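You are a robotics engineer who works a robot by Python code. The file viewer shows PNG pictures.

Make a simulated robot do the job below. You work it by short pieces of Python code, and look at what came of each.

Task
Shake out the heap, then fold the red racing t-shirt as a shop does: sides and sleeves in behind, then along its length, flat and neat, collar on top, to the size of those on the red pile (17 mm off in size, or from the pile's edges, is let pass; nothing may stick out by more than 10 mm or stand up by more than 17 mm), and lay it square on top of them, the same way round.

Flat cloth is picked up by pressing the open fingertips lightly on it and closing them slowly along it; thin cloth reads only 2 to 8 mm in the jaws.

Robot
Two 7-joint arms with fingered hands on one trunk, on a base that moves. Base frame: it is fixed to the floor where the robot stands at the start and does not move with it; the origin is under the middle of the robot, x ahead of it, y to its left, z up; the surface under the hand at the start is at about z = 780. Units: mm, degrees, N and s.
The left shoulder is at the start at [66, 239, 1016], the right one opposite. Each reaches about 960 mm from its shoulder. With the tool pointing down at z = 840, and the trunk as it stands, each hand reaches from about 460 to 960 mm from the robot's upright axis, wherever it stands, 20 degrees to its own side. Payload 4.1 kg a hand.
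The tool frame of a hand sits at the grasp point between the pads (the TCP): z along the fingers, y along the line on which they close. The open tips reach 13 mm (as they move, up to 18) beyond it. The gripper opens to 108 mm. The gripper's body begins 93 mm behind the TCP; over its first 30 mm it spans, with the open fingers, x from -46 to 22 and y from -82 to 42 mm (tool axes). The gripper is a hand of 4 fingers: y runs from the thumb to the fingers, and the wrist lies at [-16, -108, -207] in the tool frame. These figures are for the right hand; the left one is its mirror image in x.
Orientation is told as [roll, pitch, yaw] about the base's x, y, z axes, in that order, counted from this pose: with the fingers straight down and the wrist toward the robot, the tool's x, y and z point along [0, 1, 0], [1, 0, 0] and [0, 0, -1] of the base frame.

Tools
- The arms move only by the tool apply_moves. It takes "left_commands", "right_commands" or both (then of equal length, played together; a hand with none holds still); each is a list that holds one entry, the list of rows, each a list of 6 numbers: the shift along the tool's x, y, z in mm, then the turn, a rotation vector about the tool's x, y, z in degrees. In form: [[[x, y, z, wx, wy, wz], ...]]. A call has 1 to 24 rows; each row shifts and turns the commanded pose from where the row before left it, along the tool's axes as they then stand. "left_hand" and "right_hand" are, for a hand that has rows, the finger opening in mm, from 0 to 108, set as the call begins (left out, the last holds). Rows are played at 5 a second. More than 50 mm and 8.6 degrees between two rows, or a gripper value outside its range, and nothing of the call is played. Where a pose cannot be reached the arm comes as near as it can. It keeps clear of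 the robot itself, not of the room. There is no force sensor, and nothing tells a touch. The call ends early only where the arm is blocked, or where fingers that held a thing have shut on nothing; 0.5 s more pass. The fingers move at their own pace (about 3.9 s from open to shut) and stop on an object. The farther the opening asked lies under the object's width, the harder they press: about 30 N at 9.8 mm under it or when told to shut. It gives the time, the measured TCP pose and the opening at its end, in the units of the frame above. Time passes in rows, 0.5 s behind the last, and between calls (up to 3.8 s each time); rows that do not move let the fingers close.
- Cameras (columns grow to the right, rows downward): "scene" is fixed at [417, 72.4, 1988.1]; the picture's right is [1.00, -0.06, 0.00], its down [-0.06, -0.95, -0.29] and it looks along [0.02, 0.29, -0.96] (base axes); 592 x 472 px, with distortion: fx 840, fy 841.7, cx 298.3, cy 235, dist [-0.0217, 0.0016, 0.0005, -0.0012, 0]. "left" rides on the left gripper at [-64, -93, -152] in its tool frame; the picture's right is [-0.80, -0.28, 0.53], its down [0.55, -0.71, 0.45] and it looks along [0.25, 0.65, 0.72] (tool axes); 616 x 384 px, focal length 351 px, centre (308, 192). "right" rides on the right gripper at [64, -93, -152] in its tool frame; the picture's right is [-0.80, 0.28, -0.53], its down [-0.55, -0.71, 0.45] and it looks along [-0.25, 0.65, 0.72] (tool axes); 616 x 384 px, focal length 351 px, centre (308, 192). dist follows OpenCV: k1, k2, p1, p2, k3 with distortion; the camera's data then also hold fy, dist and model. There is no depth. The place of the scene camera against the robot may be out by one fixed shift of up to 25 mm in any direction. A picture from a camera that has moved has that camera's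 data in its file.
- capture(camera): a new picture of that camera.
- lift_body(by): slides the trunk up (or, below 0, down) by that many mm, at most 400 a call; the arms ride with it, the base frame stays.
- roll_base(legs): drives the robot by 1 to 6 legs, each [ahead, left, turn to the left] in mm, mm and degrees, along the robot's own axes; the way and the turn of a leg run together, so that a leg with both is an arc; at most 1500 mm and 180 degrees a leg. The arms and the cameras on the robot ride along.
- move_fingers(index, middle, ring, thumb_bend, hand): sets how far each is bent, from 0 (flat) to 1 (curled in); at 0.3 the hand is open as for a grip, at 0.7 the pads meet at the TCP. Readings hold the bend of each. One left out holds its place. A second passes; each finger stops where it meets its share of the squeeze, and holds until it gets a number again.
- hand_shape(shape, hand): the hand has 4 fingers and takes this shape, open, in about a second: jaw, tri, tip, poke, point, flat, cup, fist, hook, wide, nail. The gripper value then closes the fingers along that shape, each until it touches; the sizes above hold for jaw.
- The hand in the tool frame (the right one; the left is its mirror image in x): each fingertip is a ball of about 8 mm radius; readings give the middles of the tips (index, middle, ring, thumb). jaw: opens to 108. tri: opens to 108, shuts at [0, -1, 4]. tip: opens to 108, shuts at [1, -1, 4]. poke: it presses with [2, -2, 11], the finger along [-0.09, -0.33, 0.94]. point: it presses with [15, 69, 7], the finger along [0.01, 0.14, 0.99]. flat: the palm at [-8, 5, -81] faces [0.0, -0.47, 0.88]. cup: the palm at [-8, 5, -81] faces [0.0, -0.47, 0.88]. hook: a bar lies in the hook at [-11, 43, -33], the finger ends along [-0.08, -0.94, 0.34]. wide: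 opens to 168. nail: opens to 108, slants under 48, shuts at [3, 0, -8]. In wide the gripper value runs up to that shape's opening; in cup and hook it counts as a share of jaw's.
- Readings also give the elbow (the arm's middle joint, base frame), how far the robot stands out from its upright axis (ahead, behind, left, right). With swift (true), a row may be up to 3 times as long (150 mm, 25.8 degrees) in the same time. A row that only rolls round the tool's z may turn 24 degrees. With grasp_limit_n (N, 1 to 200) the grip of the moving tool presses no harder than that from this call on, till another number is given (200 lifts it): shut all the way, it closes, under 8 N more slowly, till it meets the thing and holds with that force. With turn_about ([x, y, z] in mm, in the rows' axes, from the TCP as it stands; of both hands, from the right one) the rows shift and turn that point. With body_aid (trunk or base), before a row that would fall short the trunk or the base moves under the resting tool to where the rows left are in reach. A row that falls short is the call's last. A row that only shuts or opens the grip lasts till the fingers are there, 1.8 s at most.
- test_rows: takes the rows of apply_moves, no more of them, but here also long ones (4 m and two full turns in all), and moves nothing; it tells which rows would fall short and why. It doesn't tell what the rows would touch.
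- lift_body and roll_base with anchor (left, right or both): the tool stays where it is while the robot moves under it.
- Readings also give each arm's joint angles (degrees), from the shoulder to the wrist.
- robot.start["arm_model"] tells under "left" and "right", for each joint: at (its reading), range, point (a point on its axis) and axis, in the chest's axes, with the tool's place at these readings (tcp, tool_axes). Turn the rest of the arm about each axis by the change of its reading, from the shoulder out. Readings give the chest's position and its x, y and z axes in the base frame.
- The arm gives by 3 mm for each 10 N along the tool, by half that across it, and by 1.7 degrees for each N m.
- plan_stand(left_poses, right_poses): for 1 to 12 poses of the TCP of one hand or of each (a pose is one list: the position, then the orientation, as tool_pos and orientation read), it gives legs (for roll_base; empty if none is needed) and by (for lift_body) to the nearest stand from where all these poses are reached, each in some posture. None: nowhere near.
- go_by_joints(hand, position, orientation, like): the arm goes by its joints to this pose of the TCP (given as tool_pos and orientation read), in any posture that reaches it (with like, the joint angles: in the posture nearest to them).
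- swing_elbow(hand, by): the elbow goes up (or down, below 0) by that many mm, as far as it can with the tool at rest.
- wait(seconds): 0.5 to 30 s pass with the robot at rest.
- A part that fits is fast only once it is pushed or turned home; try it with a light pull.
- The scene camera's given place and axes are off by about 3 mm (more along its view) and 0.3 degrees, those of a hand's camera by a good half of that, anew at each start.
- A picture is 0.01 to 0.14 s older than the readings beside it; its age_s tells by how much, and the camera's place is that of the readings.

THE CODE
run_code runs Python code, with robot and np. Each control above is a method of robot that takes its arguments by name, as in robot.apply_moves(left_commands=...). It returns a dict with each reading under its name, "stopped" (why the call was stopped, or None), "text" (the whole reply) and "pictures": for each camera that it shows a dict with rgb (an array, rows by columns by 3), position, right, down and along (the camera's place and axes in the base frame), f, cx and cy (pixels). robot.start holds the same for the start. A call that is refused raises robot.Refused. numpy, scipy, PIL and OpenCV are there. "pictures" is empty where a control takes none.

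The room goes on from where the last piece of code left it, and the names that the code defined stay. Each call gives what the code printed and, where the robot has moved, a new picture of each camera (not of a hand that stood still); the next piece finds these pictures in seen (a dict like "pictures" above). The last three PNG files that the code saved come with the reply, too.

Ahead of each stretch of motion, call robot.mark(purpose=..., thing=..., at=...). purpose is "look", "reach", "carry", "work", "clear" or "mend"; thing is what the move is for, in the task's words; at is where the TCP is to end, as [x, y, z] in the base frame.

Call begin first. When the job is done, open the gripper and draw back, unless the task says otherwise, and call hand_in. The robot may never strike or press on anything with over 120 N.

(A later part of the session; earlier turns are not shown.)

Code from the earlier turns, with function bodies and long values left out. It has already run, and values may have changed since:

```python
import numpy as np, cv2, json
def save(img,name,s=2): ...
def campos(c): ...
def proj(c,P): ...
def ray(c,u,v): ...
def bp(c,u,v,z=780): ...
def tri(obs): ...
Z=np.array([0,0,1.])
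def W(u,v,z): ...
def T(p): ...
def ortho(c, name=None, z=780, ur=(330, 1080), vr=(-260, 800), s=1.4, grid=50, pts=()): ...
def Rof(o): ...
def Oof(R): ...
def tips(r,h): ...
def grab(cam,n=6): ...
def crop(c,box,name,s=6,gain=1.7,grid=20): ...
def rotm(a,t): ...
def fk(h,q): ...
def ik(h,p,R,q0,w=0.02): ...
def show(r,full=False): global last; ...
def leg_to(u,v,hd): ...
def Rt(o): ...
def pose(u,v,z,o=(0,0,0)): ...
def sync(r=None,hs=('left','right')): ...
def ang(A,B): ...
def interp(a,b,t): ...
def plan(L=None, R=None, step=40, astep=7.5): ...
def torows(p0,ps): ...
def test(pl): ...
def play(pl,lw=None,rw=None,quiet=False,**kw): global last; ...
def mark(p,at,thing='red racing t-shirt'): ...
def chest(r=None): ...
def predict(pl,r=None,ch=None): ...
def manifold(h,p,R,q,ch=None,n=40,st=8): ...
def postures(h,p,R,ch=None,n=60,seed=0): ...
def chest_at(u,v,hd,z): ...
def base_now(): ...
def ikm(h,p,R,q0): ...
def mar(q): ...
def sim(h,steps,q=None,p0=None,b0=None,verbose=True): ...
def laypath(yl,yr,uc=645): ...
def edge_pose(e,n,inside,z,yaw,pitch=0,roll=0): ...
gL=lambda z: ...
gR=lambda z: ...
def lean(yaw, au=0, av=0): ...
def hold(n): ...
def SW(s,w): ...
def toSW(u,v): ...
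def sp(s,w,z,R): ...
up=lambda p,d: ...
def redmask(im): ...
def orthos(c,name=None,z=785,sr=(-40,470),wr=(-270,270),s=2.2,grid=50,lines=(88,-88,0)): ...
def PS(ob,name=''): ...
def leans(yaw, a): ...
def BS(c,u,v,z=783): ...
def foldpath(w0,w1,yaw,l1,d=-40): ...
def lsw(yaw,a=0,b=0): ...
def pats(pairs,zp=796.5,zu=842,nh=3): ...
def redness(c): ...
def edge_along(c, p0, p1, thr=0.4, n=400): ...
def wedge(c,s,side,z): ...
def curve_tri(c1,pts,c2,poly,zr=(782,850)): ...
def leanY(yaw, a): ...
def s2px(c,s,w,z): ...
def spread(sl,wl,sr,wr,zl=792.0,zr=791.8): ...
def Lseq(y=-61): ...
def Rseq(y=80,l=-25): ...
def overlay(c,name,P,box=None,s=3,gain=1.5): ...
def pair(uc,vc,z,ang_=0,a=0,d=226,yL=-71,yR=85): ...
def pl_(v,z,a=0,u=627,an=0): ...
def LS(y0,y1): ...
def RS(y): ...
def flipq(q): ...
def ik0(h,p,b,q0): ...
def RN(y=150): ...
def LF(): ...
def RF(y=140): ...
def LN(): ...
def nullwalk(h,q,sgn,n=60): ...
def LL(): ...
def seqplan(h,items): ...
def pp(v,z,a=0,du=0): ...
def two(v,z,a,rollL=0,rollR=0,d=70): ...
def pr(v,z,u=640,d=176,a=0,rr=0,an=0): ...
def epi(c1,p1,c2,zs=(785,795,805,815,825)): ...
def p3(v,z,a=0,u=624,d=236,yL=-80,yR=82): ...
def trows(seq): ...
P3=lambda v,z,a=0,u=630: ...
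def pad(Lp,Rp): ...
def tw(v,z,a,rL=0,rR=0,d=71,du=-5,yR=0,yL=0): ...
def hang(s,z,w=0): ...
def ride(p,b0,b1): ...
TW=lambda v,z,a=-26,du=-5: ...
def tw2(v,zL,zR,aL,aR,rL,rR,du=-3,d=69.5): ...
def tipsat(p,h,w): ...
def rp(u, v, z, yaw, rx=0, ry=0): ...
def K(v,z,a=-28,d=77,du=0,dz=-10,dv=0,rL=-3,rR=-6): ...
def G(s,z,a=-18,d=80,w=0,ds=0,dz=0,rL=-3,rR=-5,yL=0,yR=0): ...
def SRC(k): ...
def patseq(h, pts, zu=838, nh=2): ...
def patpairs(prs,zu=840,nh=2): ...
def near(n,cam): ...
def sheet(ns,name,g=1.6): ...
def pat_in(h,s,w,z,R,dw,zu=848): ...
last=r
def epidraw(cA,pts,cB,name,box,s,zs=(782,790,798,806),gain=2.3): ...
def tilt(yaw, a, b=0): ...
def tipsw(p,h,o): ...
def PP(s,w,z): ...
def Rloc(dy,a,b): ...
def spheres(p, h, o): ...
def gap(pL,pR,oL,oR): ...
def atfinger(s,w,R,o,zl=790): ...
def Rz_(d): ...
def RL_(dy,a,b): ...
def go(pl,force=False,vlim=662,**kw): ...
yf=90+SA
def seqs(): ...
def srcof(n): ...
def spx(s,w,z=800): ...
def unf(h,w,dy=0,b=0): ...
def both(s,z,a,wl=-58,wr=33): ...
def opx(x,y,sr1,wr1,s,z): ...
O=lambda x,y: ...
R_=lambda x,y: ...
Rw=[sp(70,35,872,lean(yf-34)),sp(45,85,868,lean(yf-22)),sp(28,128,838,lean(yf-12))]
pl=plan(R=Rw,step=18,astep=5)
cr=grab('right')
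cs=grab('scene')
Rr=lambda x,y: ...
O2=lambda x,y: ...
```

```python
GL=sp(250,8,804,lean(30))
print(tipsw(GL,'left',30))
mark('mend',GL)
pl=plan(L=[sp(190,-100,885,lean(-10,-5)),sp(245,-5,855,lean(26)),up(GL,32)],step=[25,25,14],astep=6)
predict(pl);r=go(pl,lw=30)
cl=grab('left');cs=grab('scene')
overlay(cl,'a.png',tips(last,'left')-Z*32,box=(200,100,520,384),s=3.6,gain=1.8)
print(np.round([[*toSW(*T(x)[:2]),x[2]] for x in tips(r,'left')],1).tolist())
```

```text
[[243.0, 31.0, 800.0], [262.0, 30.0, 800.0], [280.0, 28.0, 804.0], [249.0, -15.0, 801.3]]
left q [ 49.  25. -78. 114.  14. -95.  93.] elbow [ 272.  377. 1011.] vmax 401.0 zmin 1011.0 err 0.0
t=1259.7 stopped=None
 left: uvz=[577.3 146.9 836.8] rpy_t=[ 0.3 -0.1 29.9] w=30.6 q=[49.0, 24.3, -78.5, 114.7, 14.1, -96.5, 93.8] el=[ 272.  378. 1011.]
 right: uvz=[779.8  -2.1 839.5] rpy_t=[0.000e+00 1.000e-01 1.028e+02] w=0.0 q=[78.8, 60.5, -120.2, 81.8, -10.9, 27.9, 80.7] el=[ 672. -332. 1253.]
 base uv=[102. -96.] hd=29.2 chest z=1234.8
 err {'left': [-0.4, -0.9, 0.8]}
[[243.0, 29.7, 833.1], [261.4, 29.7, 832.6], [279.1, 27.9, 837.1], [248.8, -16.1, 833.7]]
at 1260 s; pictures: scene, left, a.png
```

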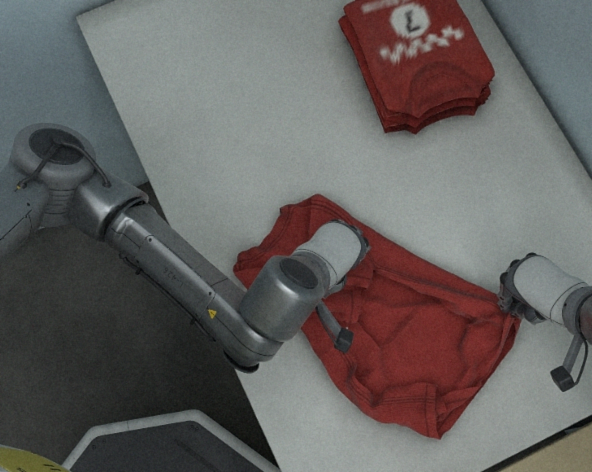

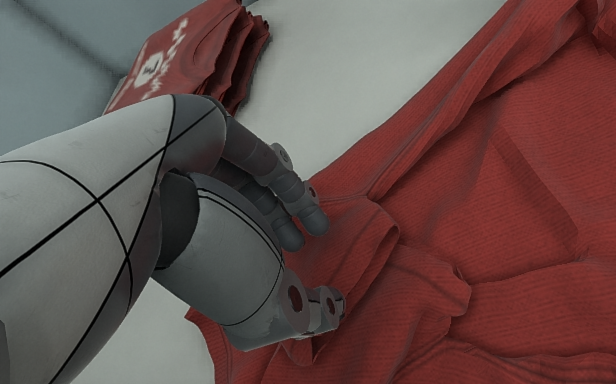

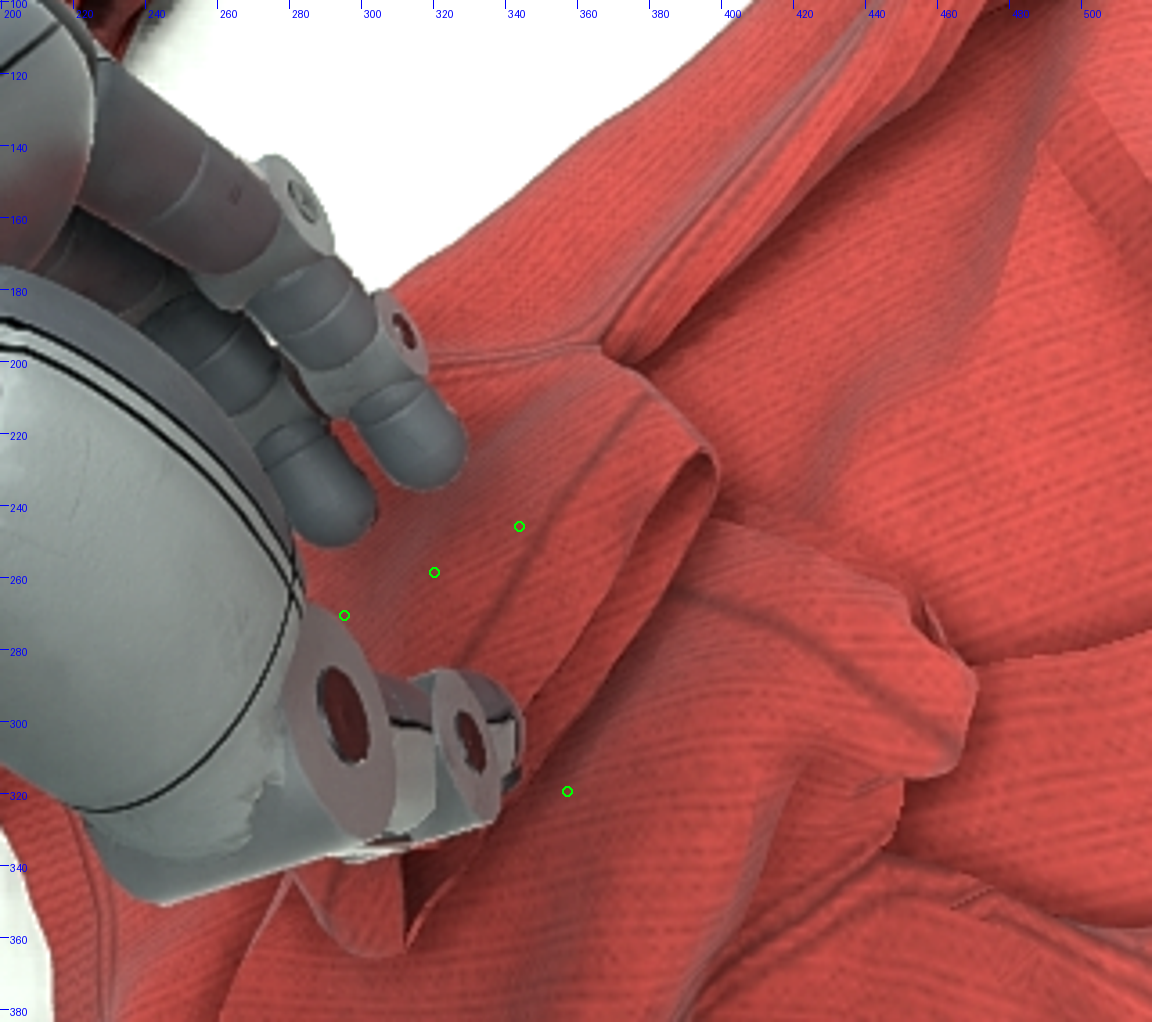

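```python
GL=sp(249,14,804,lean(32))
mark('reach',GL)
go(plan(L=[up(GL,12),GL],step=[10,5]),lw=24,quiet=True)
G2=sp(250,21,804,lean(32))
play({'left':seqplan('left',[(G2,1.8),(None,3)])},lw=0,quiet=True)
mark('work',sp(252,14,826,lean(32)))
r=go(plan(L=[sp(250,20,813,lean(32)),sp(252,14,826,lean(32))],R=[sp(27,124,841,lean(yf-11)),sp(26,114,846,lean(yf-10))],step=7))
cl=grab('left');cs=grab('scene')
crop(cl,(200,100,520,384),'a.png',s=3.6,gain=1.8)
```

```text
t=1264.8 stopped=None
 left: uvz=[582.4 151.4 827. ] rpy_t=[ 0.2 -0.1 32. ] w=0.0 q=[48.4, 23.7, -78.4, 112.5, 13.5, -96.0, 94.8] el=[ 271.  374. 1006.]
 right: uvz=[768.1  -9.7 847.2] rpy_t=[ 1.000e-01 -1.000e-01  1.049e+02] w=0.0 q=[79.5, 62.3, -120.4, 84.5, -12.3, 28.5, 80.1] el=[ 669. -341. 1261.]
 base uv=[102. -96.] hd=29.2 chest z=1234.2
 err {'left': [0.1, -0.7, 1.0], 'right': [-0.1, 0.9, 1.2]}
at 1265 s; pictures: scene, right, left, a.png
```

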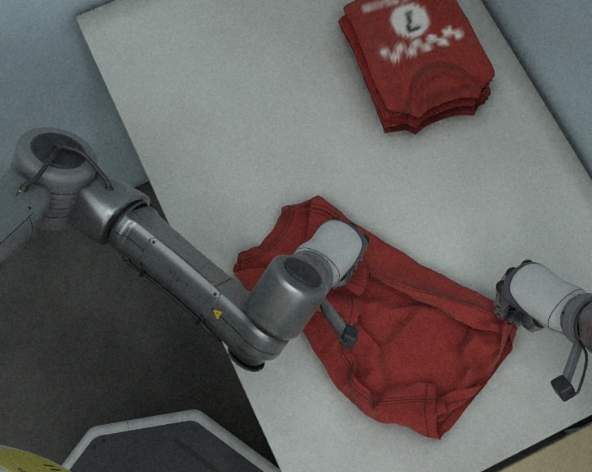

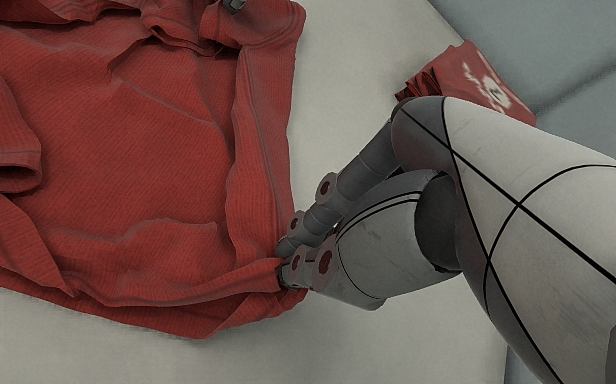

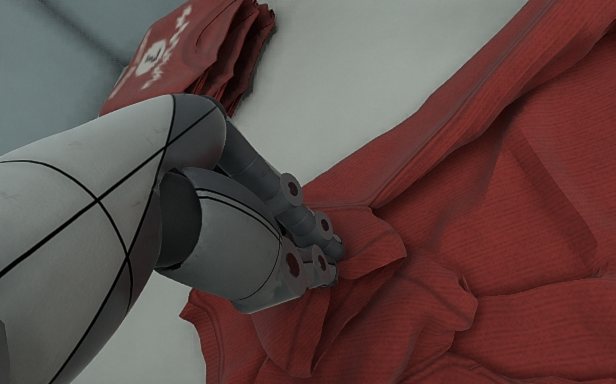

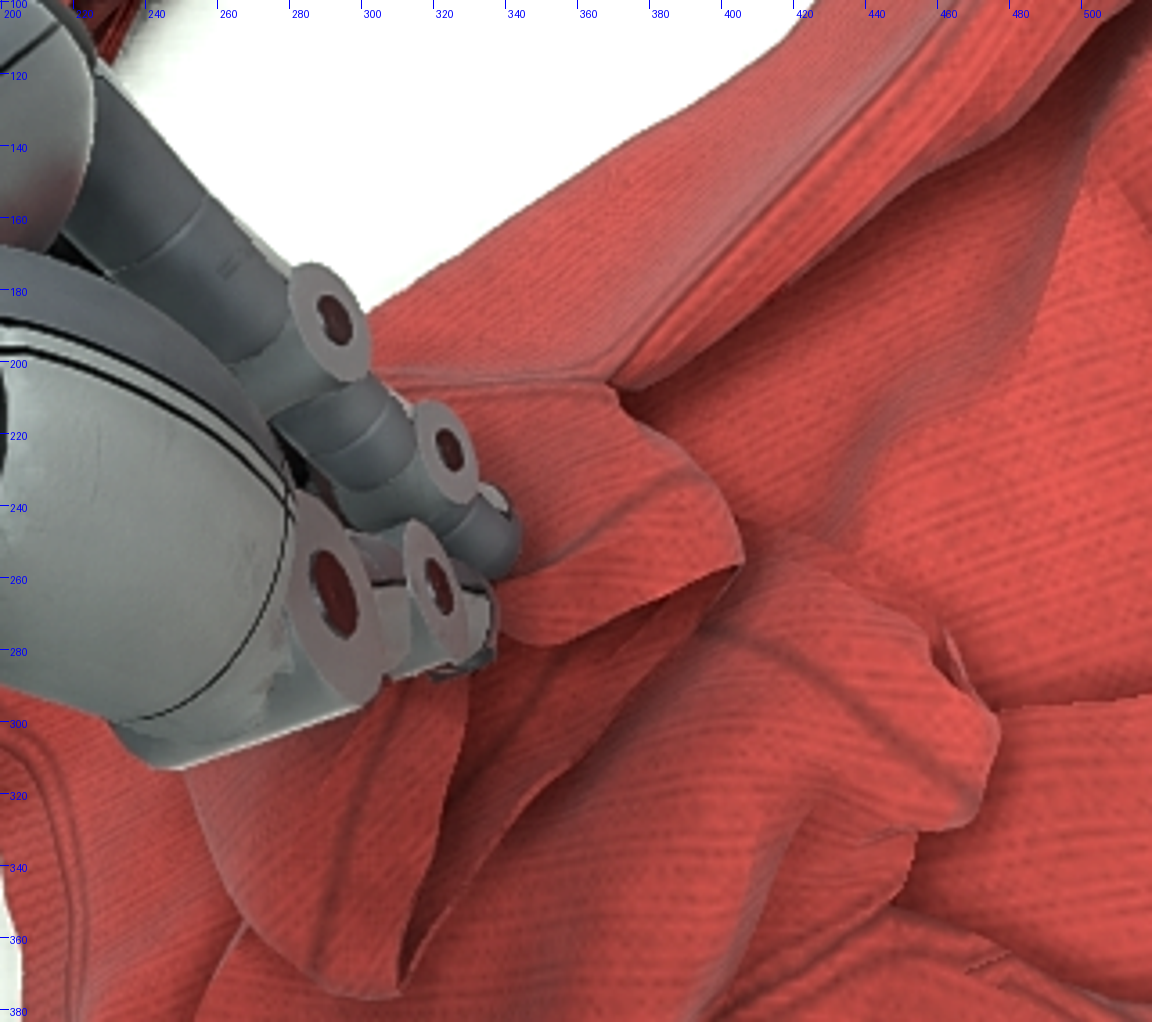

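```python
Lw=[sp(254,0,832,lean(31,-3)),sp(256,-14,830,lean(30,-6)),sp(257,-26,823,lean(30,-8))]
Rw=[sp(22,86,852,lean(yf-8)),sp(17,56,844,lean(yf-5)),sp(13,30,826,lean(yf-2))]
mark('work',Rw[-1])
pl=plan(L=Lw,R=Rw,step=11);predict(pl);r=go(pl)
cl=grab('left');cr=grab('right');cs=grab('scene')
print(orthos(cs,'a.png',z=792,sr=(-30,420),wr=(-150,175),s=2.7,grid=25,lines=(84,-84)))
```

```text
left q [ 43.  27. -84. 119.   0. -94.  99.] elbow [235. 385. 988.] vmax 385.0 zmin 988.0 err 0.0
right q [  76.   68. -121.   96.  -18.   25.   74.] elbow [ 661. -384. 1256.] vmax -347.0 zmin 1256.0 err 0.0
t=1267.3 stopped=None
 left: uvz=[544.4 139.2 823.9] rpy_t=[-3.8 -6.8 30.2] w=0.0 q=[43.6, 26.9, -83.9, 119.4, 0.3, -94.9, 99.1] el=[235. 385. 988.]
 right: uvz=[697. -57. 827.] rpy_t=[  0.2  -0.2 113. ] w=0.0 q=[76.0, 68.4, -120.5, 95.9, -18.3, 25.6, 74.3] el=[ 657. -385. 1259.]
 base uv=[102. -96.] hd=29.2 chest z=1234.7
 err {'left': [0.5, -0.6, 0.9], 'right': [-0.5, 0.9, 1.0]}
{10: (-88, 26), 40: (-94, 35), 70: (-111, 78), 100: (-117, 77), 130: (-115, 79), 160: (-111, 79), 190: (-99, 77), 220: (-90, 78), 250: (-80, 76), 280: (32, 74), 310: (29, 75), 340: (-69, 81), 370: (-81, 53)}
at 1267 s; pictures: scene, right, left, a.png
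```

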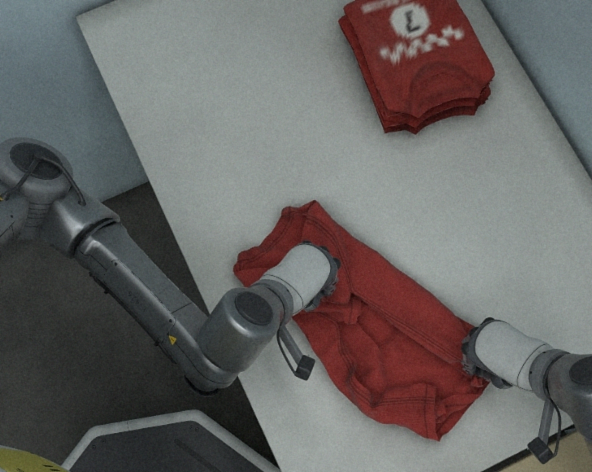

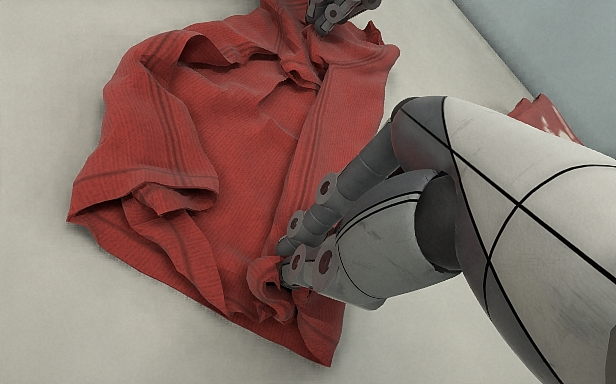

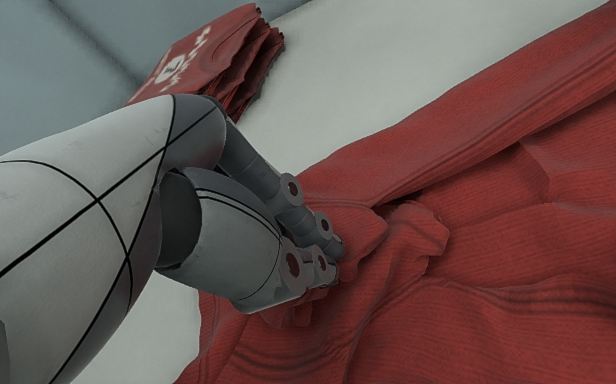

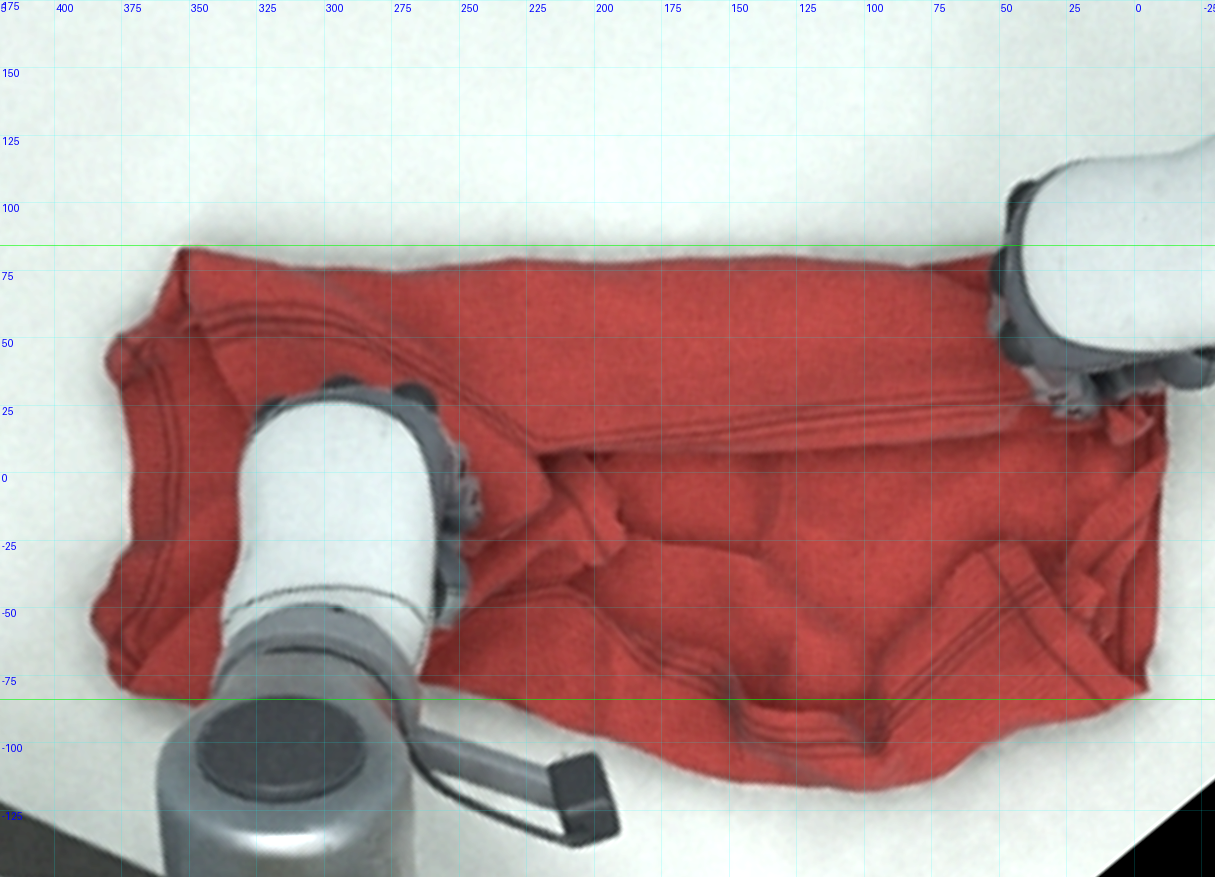

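```python
print([BS(cr,332,366,z) for z in (783,790)],BS(cr,347,315,792),BS(cr,68,220,790))
L4=sp(257,-27,814,lean(30,-8));R4=sp(11,22,808,Rloc(0,-8,0))
mark('work',R4)
go(plan(L=[L4],R=[R4],step=6),quiet=True)
Lw=[L4]*3+[sp(257,-31,814,lean(30,-5)),sp(257,-37,815,lean(30,-1)),sp(257,-44,816,lean(30,3)),sp(256,-50,820,lean(30,4)),sp(254,-55,834,lean(30,3)),sp(246,-60,850,lean(29,1)),sp(230,-66,860,lean(28,0))]
Rw=[R4]*3+[sp(7,22,808,Rloc(0,-5,0)),sp(1,22,808,Rloc(0,-1,0)),sp(-6,22,808,Rloc(0,3,0)),sp(-13,22,810,Rloc(0,5,0)),sp(-18,24,822,Rloc(0,4,0)),sp(-20,28,842,Rloc(0,2,0)),sp(-18,34,862,Rloc(0,0,0))]
mark('clear',Rw[-1])
pl={'left':Lw,'right':Rw};predict(pl)
r=go(pl,lw=28,rw=28)
cl=grab('left');cr=grab('right');cs=grab('scene')
print(orthos(cs,'a.png',z=792,sr=(-30,420),wr=(-150,175),s=2.7,grid=25,lines=(84,-84)))
crop(cr,(20,0,420,384),'b.png',s=2.8,gain=1.6)
```

```text
[array([-11.,  89.]), array([-14.,  84.])] [19. 87.] [ -7. -79.]
left q [  47.   22.  -81.  125.   11. -107.   96.] elbow [270. 360. 994.] vmax 383.0 zmin 985.0 err 0.0
right q [  80.   72. -122.   95.  -19.   32.   74.] elbow [ 652. -404. 1282.] vmax -379.0 zmin 1214.0 err 0.0
t=1272.2 stopped=None
 left: uvz=[519.5  97.3 861. ] rpy_t=[ 0.3 -0.2 28. ] w=29.2 q=[47.2, 21.3, -81.5, 125.1, 11.3, -107.6, 96.8] el=[272. 358. 995.]
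 right: uvz=[713.7 -83.3 863.5] rpy_t=[-1.000e-01 -2.000e-01  1.149e+02] w=27.0 q=[79.4, 73.1, -121.1, 95.8, -19.9, 32.0, 73.7] el=[ 646. -406. 1285.]
 base uv=[102. -96.] hd=29.2 chest z=1235.1
 err {'left': [0.5, -1.2, 1.0], 'right': [-0.6, 0.9, 1.5]}
{10: (-94, 34), 40: (-99, 82), 70: (-115, 79), 100: (-119, 78), 130: (-116, 78), 160: (-112, 78), 190: (-101, 78), 220: (-91, 79), 250: (18, 77), 280: (11, 77), 310: (-88, 79), 340: (-86, 85), 370: (-79, 54)}
at 1272 s; pictures: scene, right, left, a.png, b.png
```

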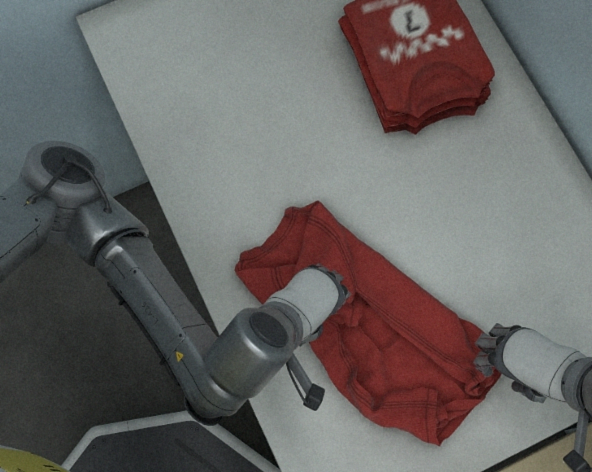

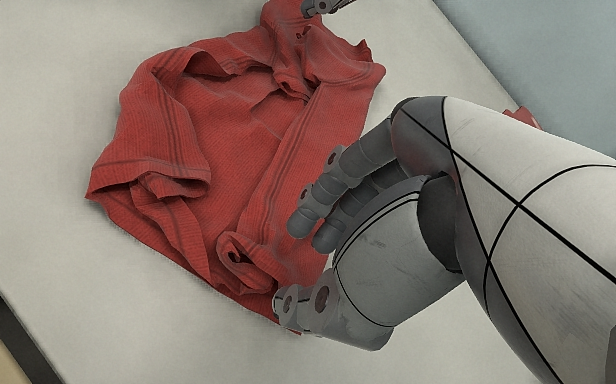

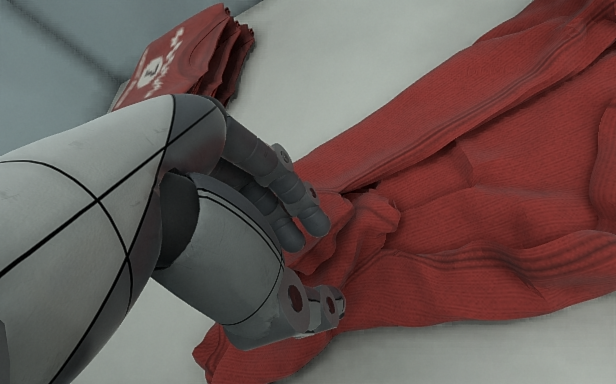

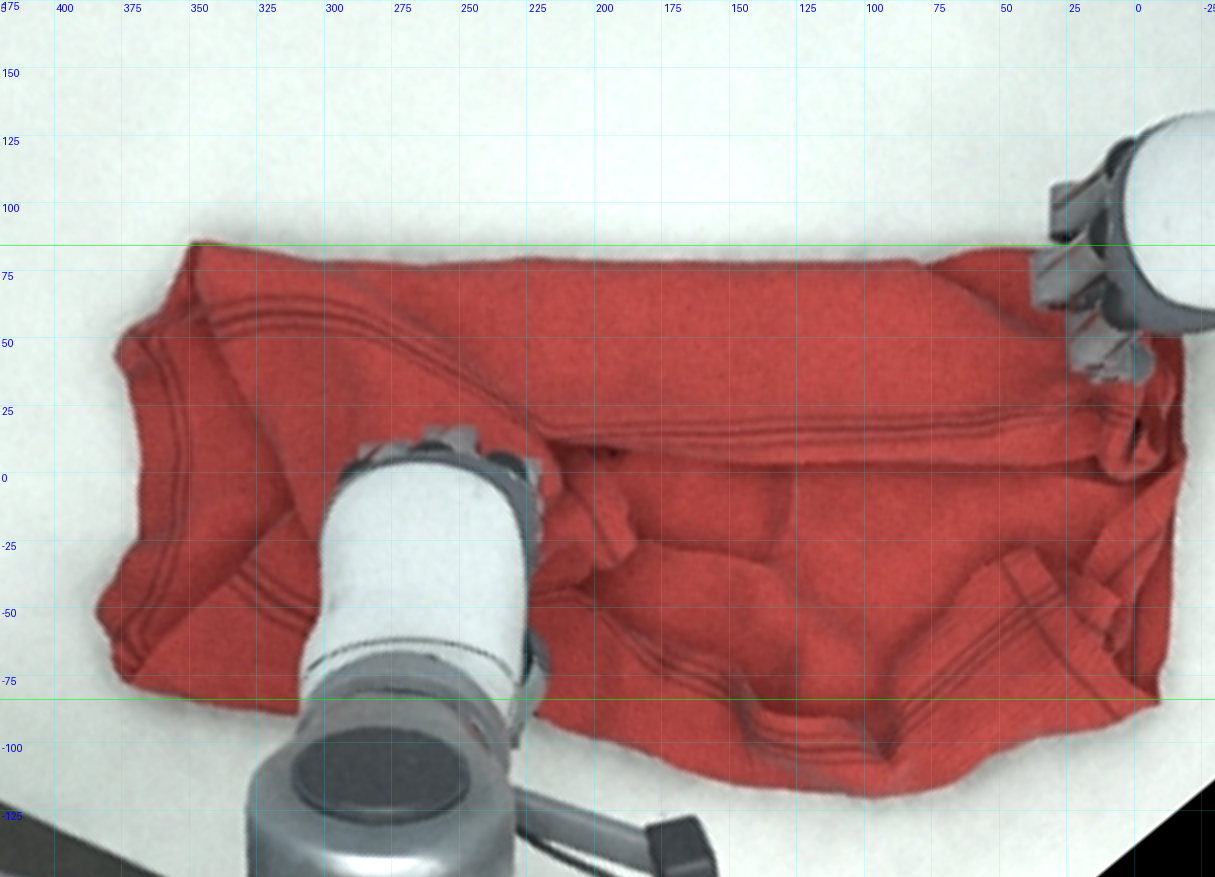

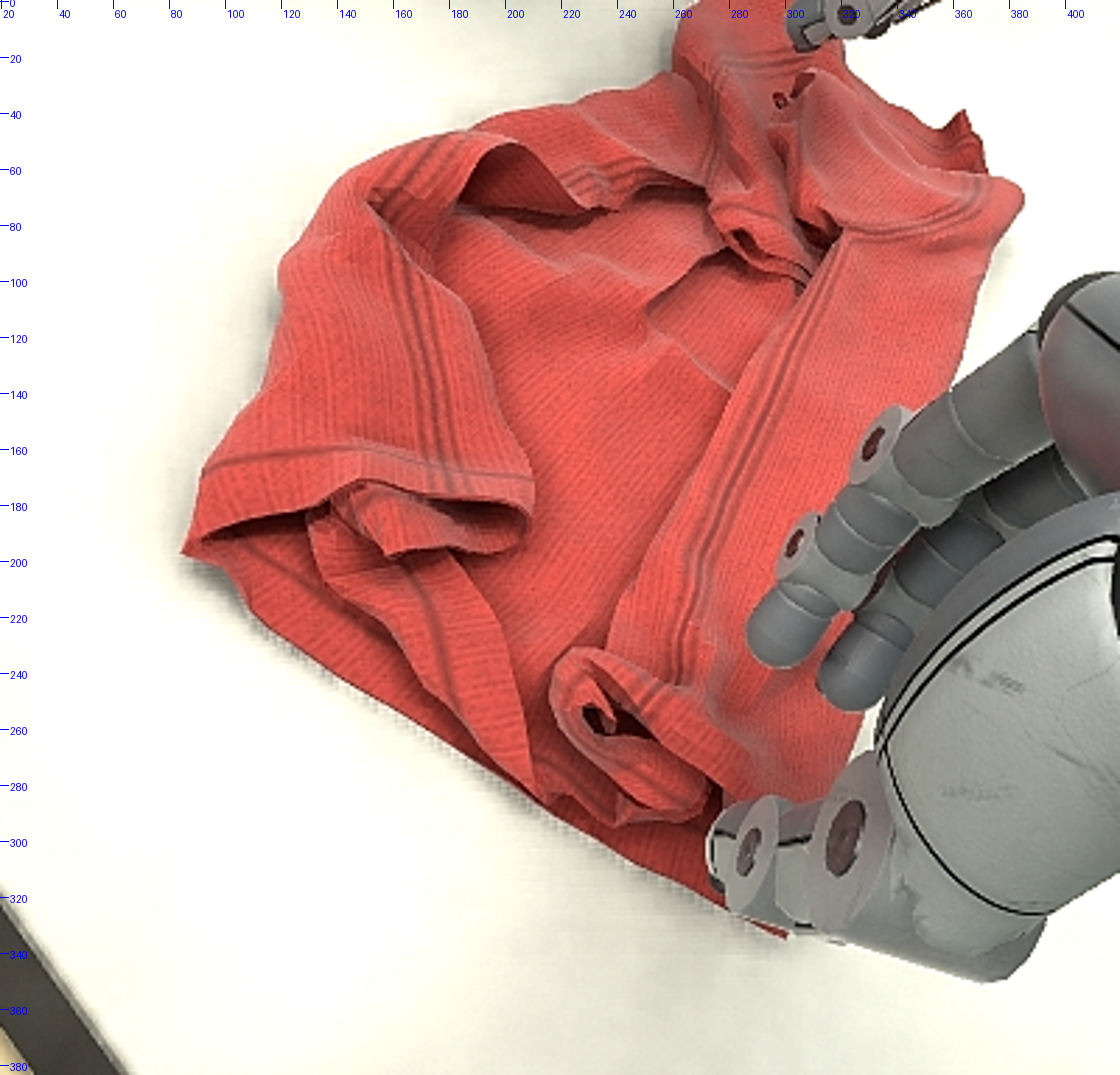

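```python
O2=lambda x,y:opx(x,y,420,175,2.7,792)
Rr=lambda x,y:(20+x/2.8-.5,y/2.8-.5)
for nm,a,b in [('seam x hem',(1057,582),(455,492)),('loop tip',(1034,549),(532,512)),('fold corner',(1158,703),(186,552)),('seam x stitch',(1028,600),(445,462)),('valley',(889,755),(368,203)),('back layer corner',(1120,602),(388,555))]:
    PS([(cs,*O2(*a)),(cr,*Rr(*b))],nm)
crop(cl,(330,180,616,340),'a.png',s=4,gain=1.8)
orthos(cs,'b.png',z=803,sr=(-25,230),wr=(-135,30),s=4.5,grid=10,lines=())
```

```text
seam x hem [ 28.8 -44.6] [623.2 -74.9 805.7] [[-0.4, 1.2], [2.7, 0.6]]
loop tip [ 37.7 -29.4] [633.3 -60.4 801.8] [[0.3, -0.5], [-1.0, -0.3]]
fold corner [ -9.6 -84.7] [ 603.1 -126.6  786.3] [[0.0, 0.1], [0.4, 0.0]]
seam x stitch [ 38.9 -50.7] [613.4 -68.4 799.9] [[-0.5, 1.6], [3.5, 0.8]]
valley [  90.4 -107.3] [540.4 -45.5 806.2] [[-0.1, 0.7], [1.5, 0.4]]
back layer corner [  6.1 -49.7] [628.1 -97.7 802.8] [[0.0, -0.1], [-0.1, -0.0]]
at 1272 s; pictures: a.png, b.png
```

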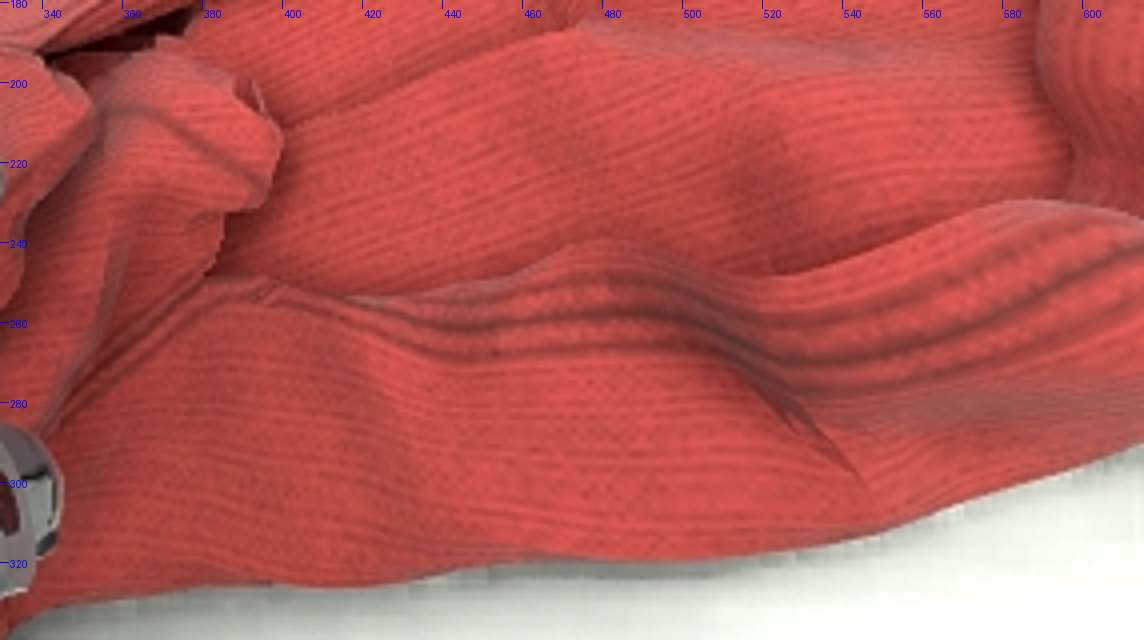

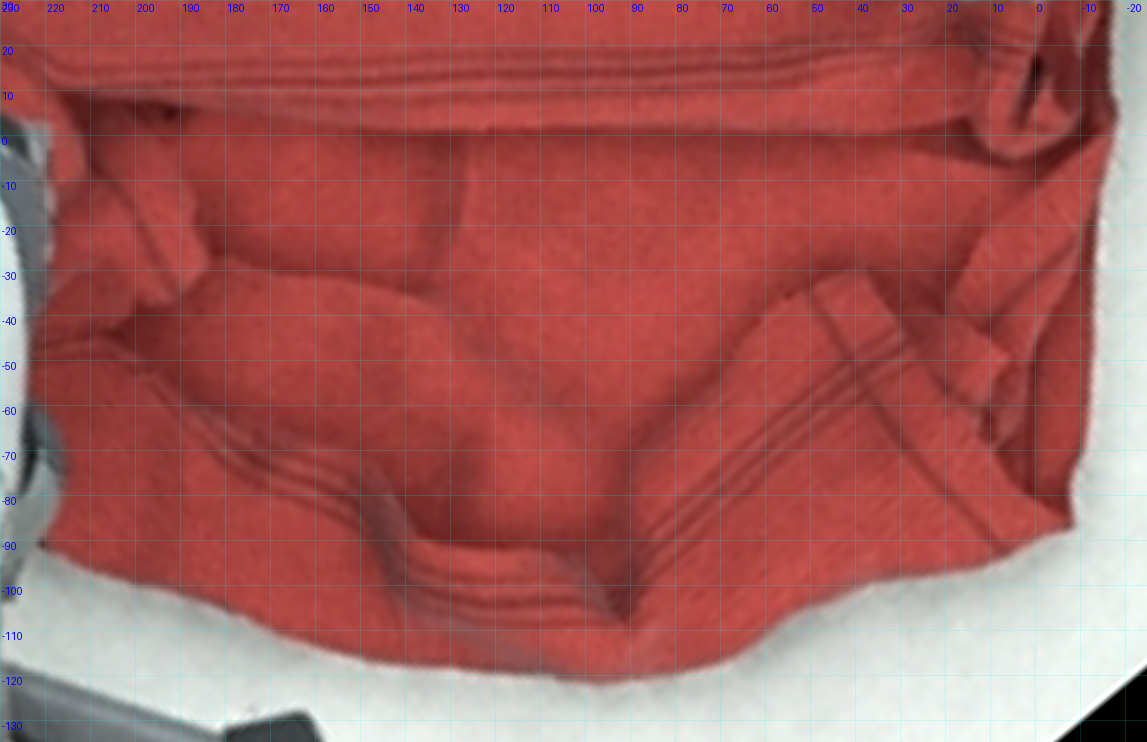

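```python
GR=sp(39.5,-50.7,807.5,Rloc(35,4,0));GL=sp(163,-72,807,lean(20))
print(tipsw(GR,'right',24),tipsw(GL,'left',26),gap(GL,GR,26,24))
FL=sp(152,-28,812,lean(20));FR=sp(-3,-30,810,Rloc(8,-6,0));print(gap(FL,FR,28,28))
mark('reach',GR)
pl=plan(L=[sp(185,-72,855,lean(23)),up(GL,32)],R=[sp(15,-20,858,Rloc(22,2,0)),up(GR,30)],step=[22,12],astep=6)
predict(pl);print(min(gap(a,b,28,28)[0] for a,b in zip(pl['left'],pl['right'])))
r=go(pl,lw=26,rw=24)
cl=grab('left');cr=grab('right');cs=grab('scene')
overlay(cl,'a.png',tips(last,'left')-Z*32,box=(230,130,520,384),s=3.8,gain=1.8)
overlay(cr,'b.png',tips(last,'right')-Z*30,box=(110,130,400,384),s=3.8,gain=1.6)
```

```text
[[50.0, -69.0, 802.1], [61.0, -54.0, 802.1], [72.0, -39.0, 806.1], [23.0, -38.0, 806.2]] [[152.0, -52.0, 803.0], [171.0, -50.0, 803.0], [189.0, -49.0, 807.0], [166.0, -93.0, 804.2]] (34, 4, 18)
(75, 4, 17)
left q [  49.   15.  -85.  117.   11. -101.   94.] elbow [302. 321. 993.] vmax 354.0 zmin 993.0 err 0.0
right q [  84.   63. -126.  101.  -35.   38.   66.] elbow [ 672. -341. 1282.] vmax -341.0 zmin 1282.0 err 0.0
34
t=1274.2 stopped=None
 left: uvz=[542.1  34.8 839.8] rpy_t=[ 0.1  0.2 20. ] w=27.4 q=[49.4, 14.4, -85.0, 117.6, 11.4, -101.6, 94.0] el=[302. 320. 992.]
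 right: uvz=[613.4 -66.7 838.9] rpy_t=[ -0.2   4.1 150.1] w=25.6 q=[84.3, 63.5, -125.8, 101.7, -36.4, 37.9, 66.7] el=[ 668. -342. 1285.]
 base uv=[102. -96.] hd=29.2 chest z=1234.1
 err {'left': [0.3, -0.5, 0.8], 'right': [0.2, 1.1, 1.4]}
at 1274 s; pictures: scene, right, left, a.png, b.png
```

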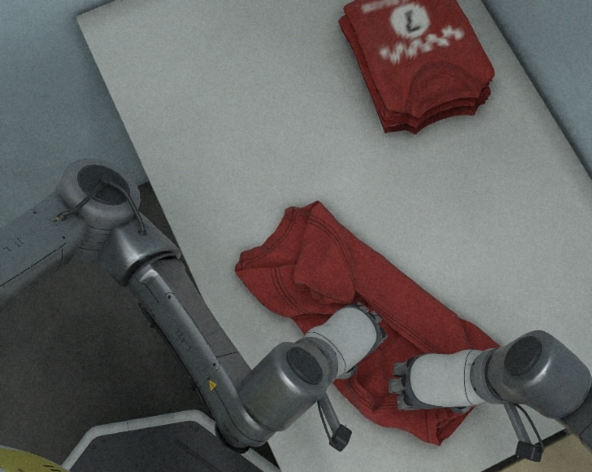

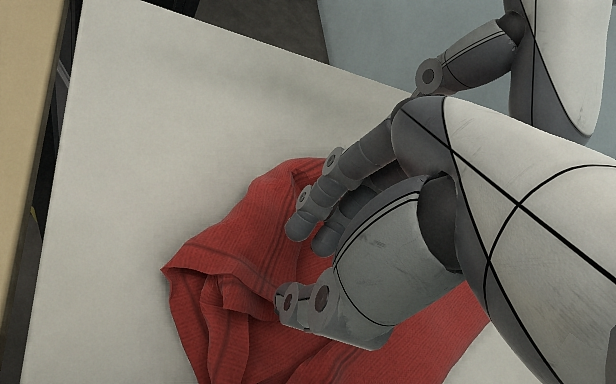

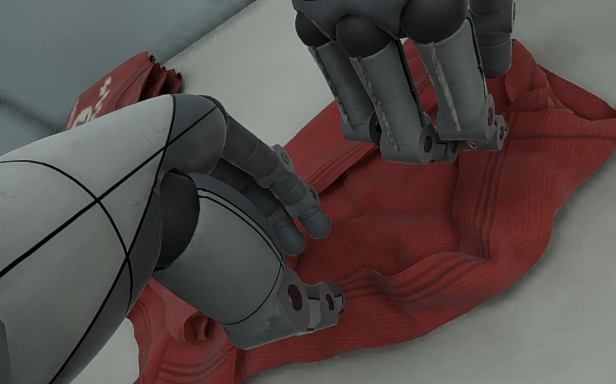

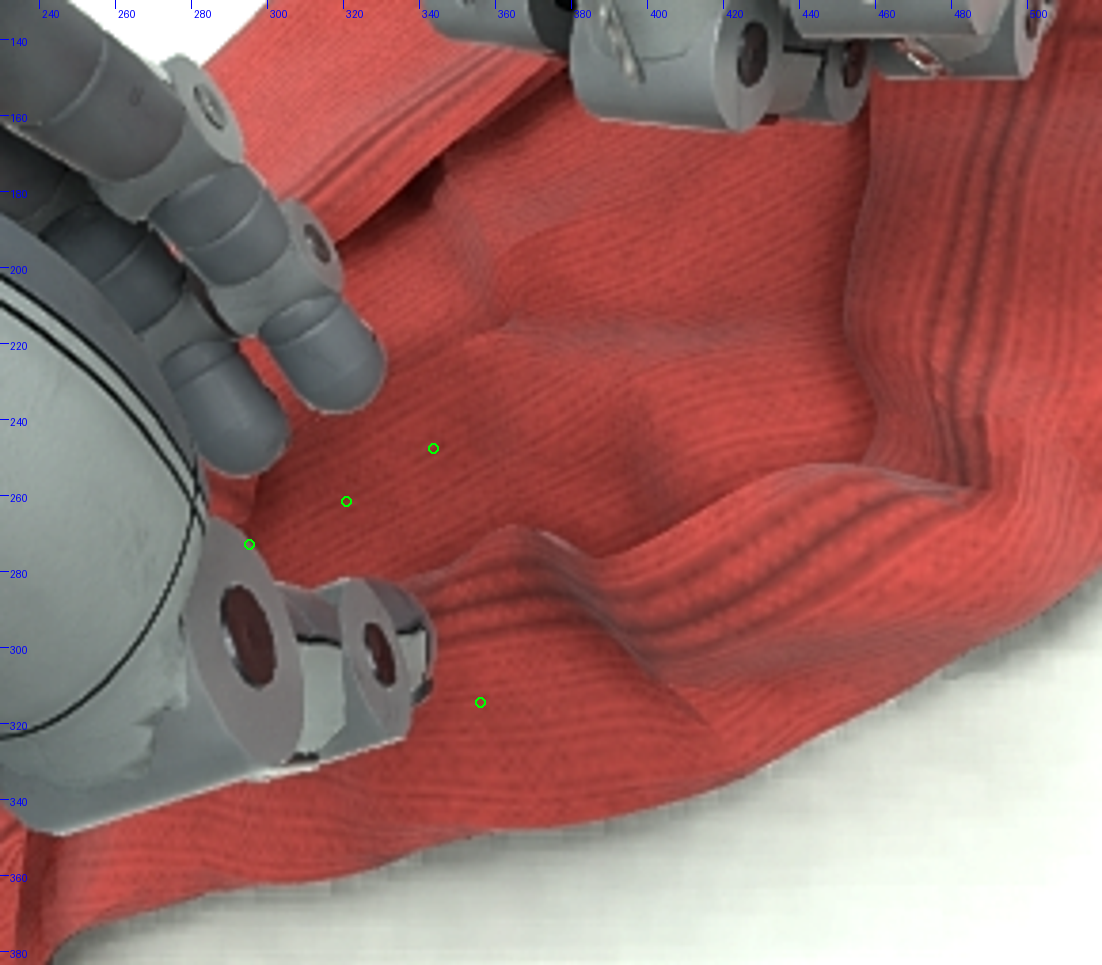

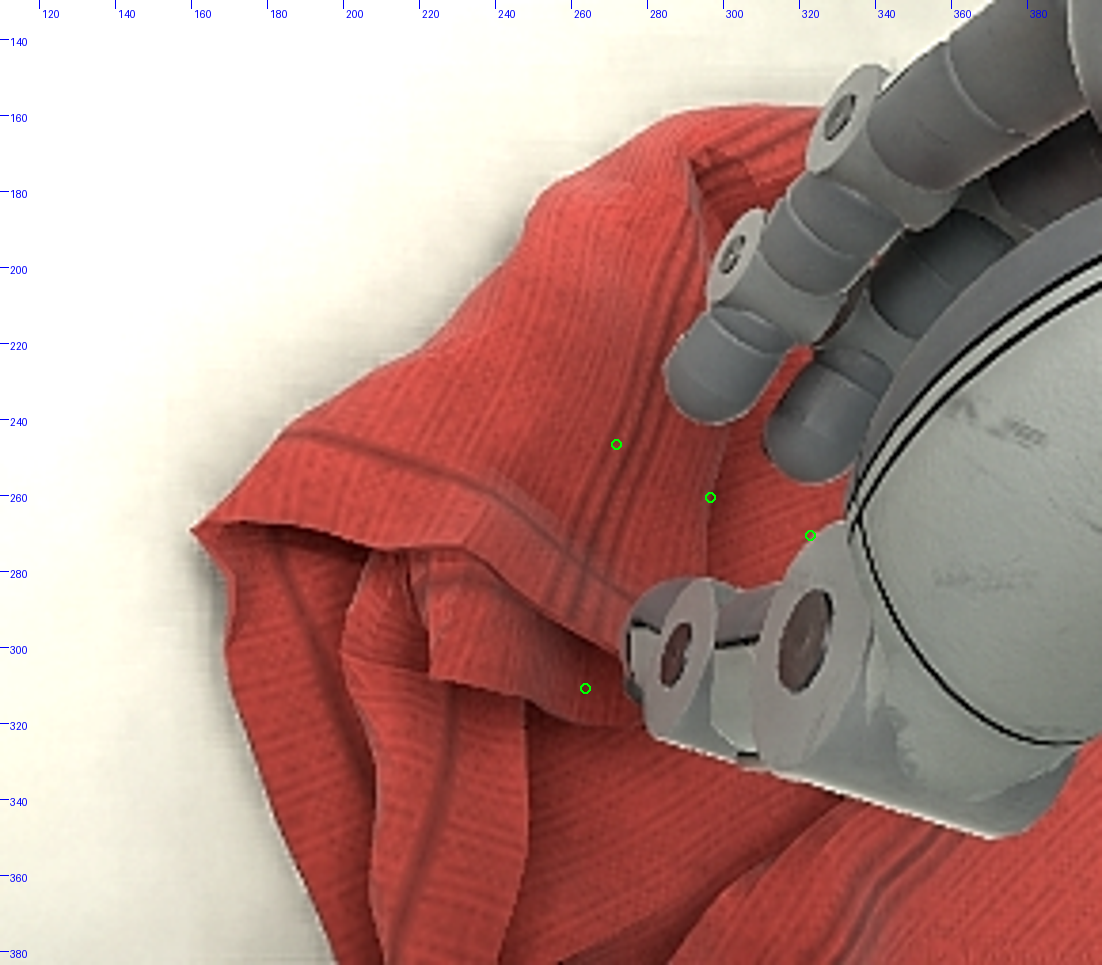

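```python
for z in (798,803,808,813): print(z,BS(cl,365,268,z),BS(cl,355,288,z),BS(cl,361,216,z),BS(cl,450,252,z))
GR=sp(39,-51.5,804.5,Rloc(35,4,0));GL=sp(160,-75,805,lean(20))
mark('reach',GR)
go(plan(L=[up(GL,12),GL],R=[up(GR,12),GR],step=[10,5]),quiet=True)
G2=sp(160,-69,805,lean(20));H2=sp(33,-47,804.5,Rloc(35,4,0))
pl=plan(L=[G2],R=[H2],step=1.6)
for h in pl: pl[h]+=[pl[h][-1]]*3
play(pl,lw=0,rw=0,quiet=True)
Lw=[sp(159,-68,813,lean(20)),sp(157,-62,824,lean(20))];Rw=[sp(31,-47,812,Rloc(33,3,0)),sp(24,-44,822,Rloc(28,1,0))]
mark('work',Rw[-1])
r=go(plan(L=Lw,R=Rw,step=7))
cl=grab('left');cr=grab('right');cs=grab('scene')
crop(cl,(230,130,520,384),'a.png',s=3.6,gain=1.8);crop(cr,(110,130,400,384),'b.png',s=3.6,gain=1.6)
```

```text
798 [149. -69.] [160. -76.] [134. -37.] [103. -90.]
803 [148. -72.] [159. -78.] [133. -40.] [103. -92.]
808 [147. -74.] [158. -81.] [132. -43.] [103. -94.]
813 [146. -77.] [156. -83.] [131. -47.] [103. -96.]
t=1279.1 stopped=None
 left: uvz=[554.2  33.1 825.3] rpy_t=[-0.   0.1 20. ] w=0.0 q=[49.1, 13.7, -85.3, 113.9, 10.8, -98.4, 93.6] el=[301. 316. 990.]
 right: uvz=[625.1 -78.6 823. ] rpy_t=[ -0.2   0.9 143. ] w=0.0 q=[78.3, 66.2, -122.6, 99.2, -31.8, 37.4, 64.1] el=[ 661. -368. 1263.]
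 base uv=[102. -96.] hd=29.2 chest z=1234.5
 err {'left': [0.7, -0.9, 1.3], 'right': [-0.7, 0.4, 1.0]}
at 1279 s; pictures: scene, right, left, a.png, b.png
```

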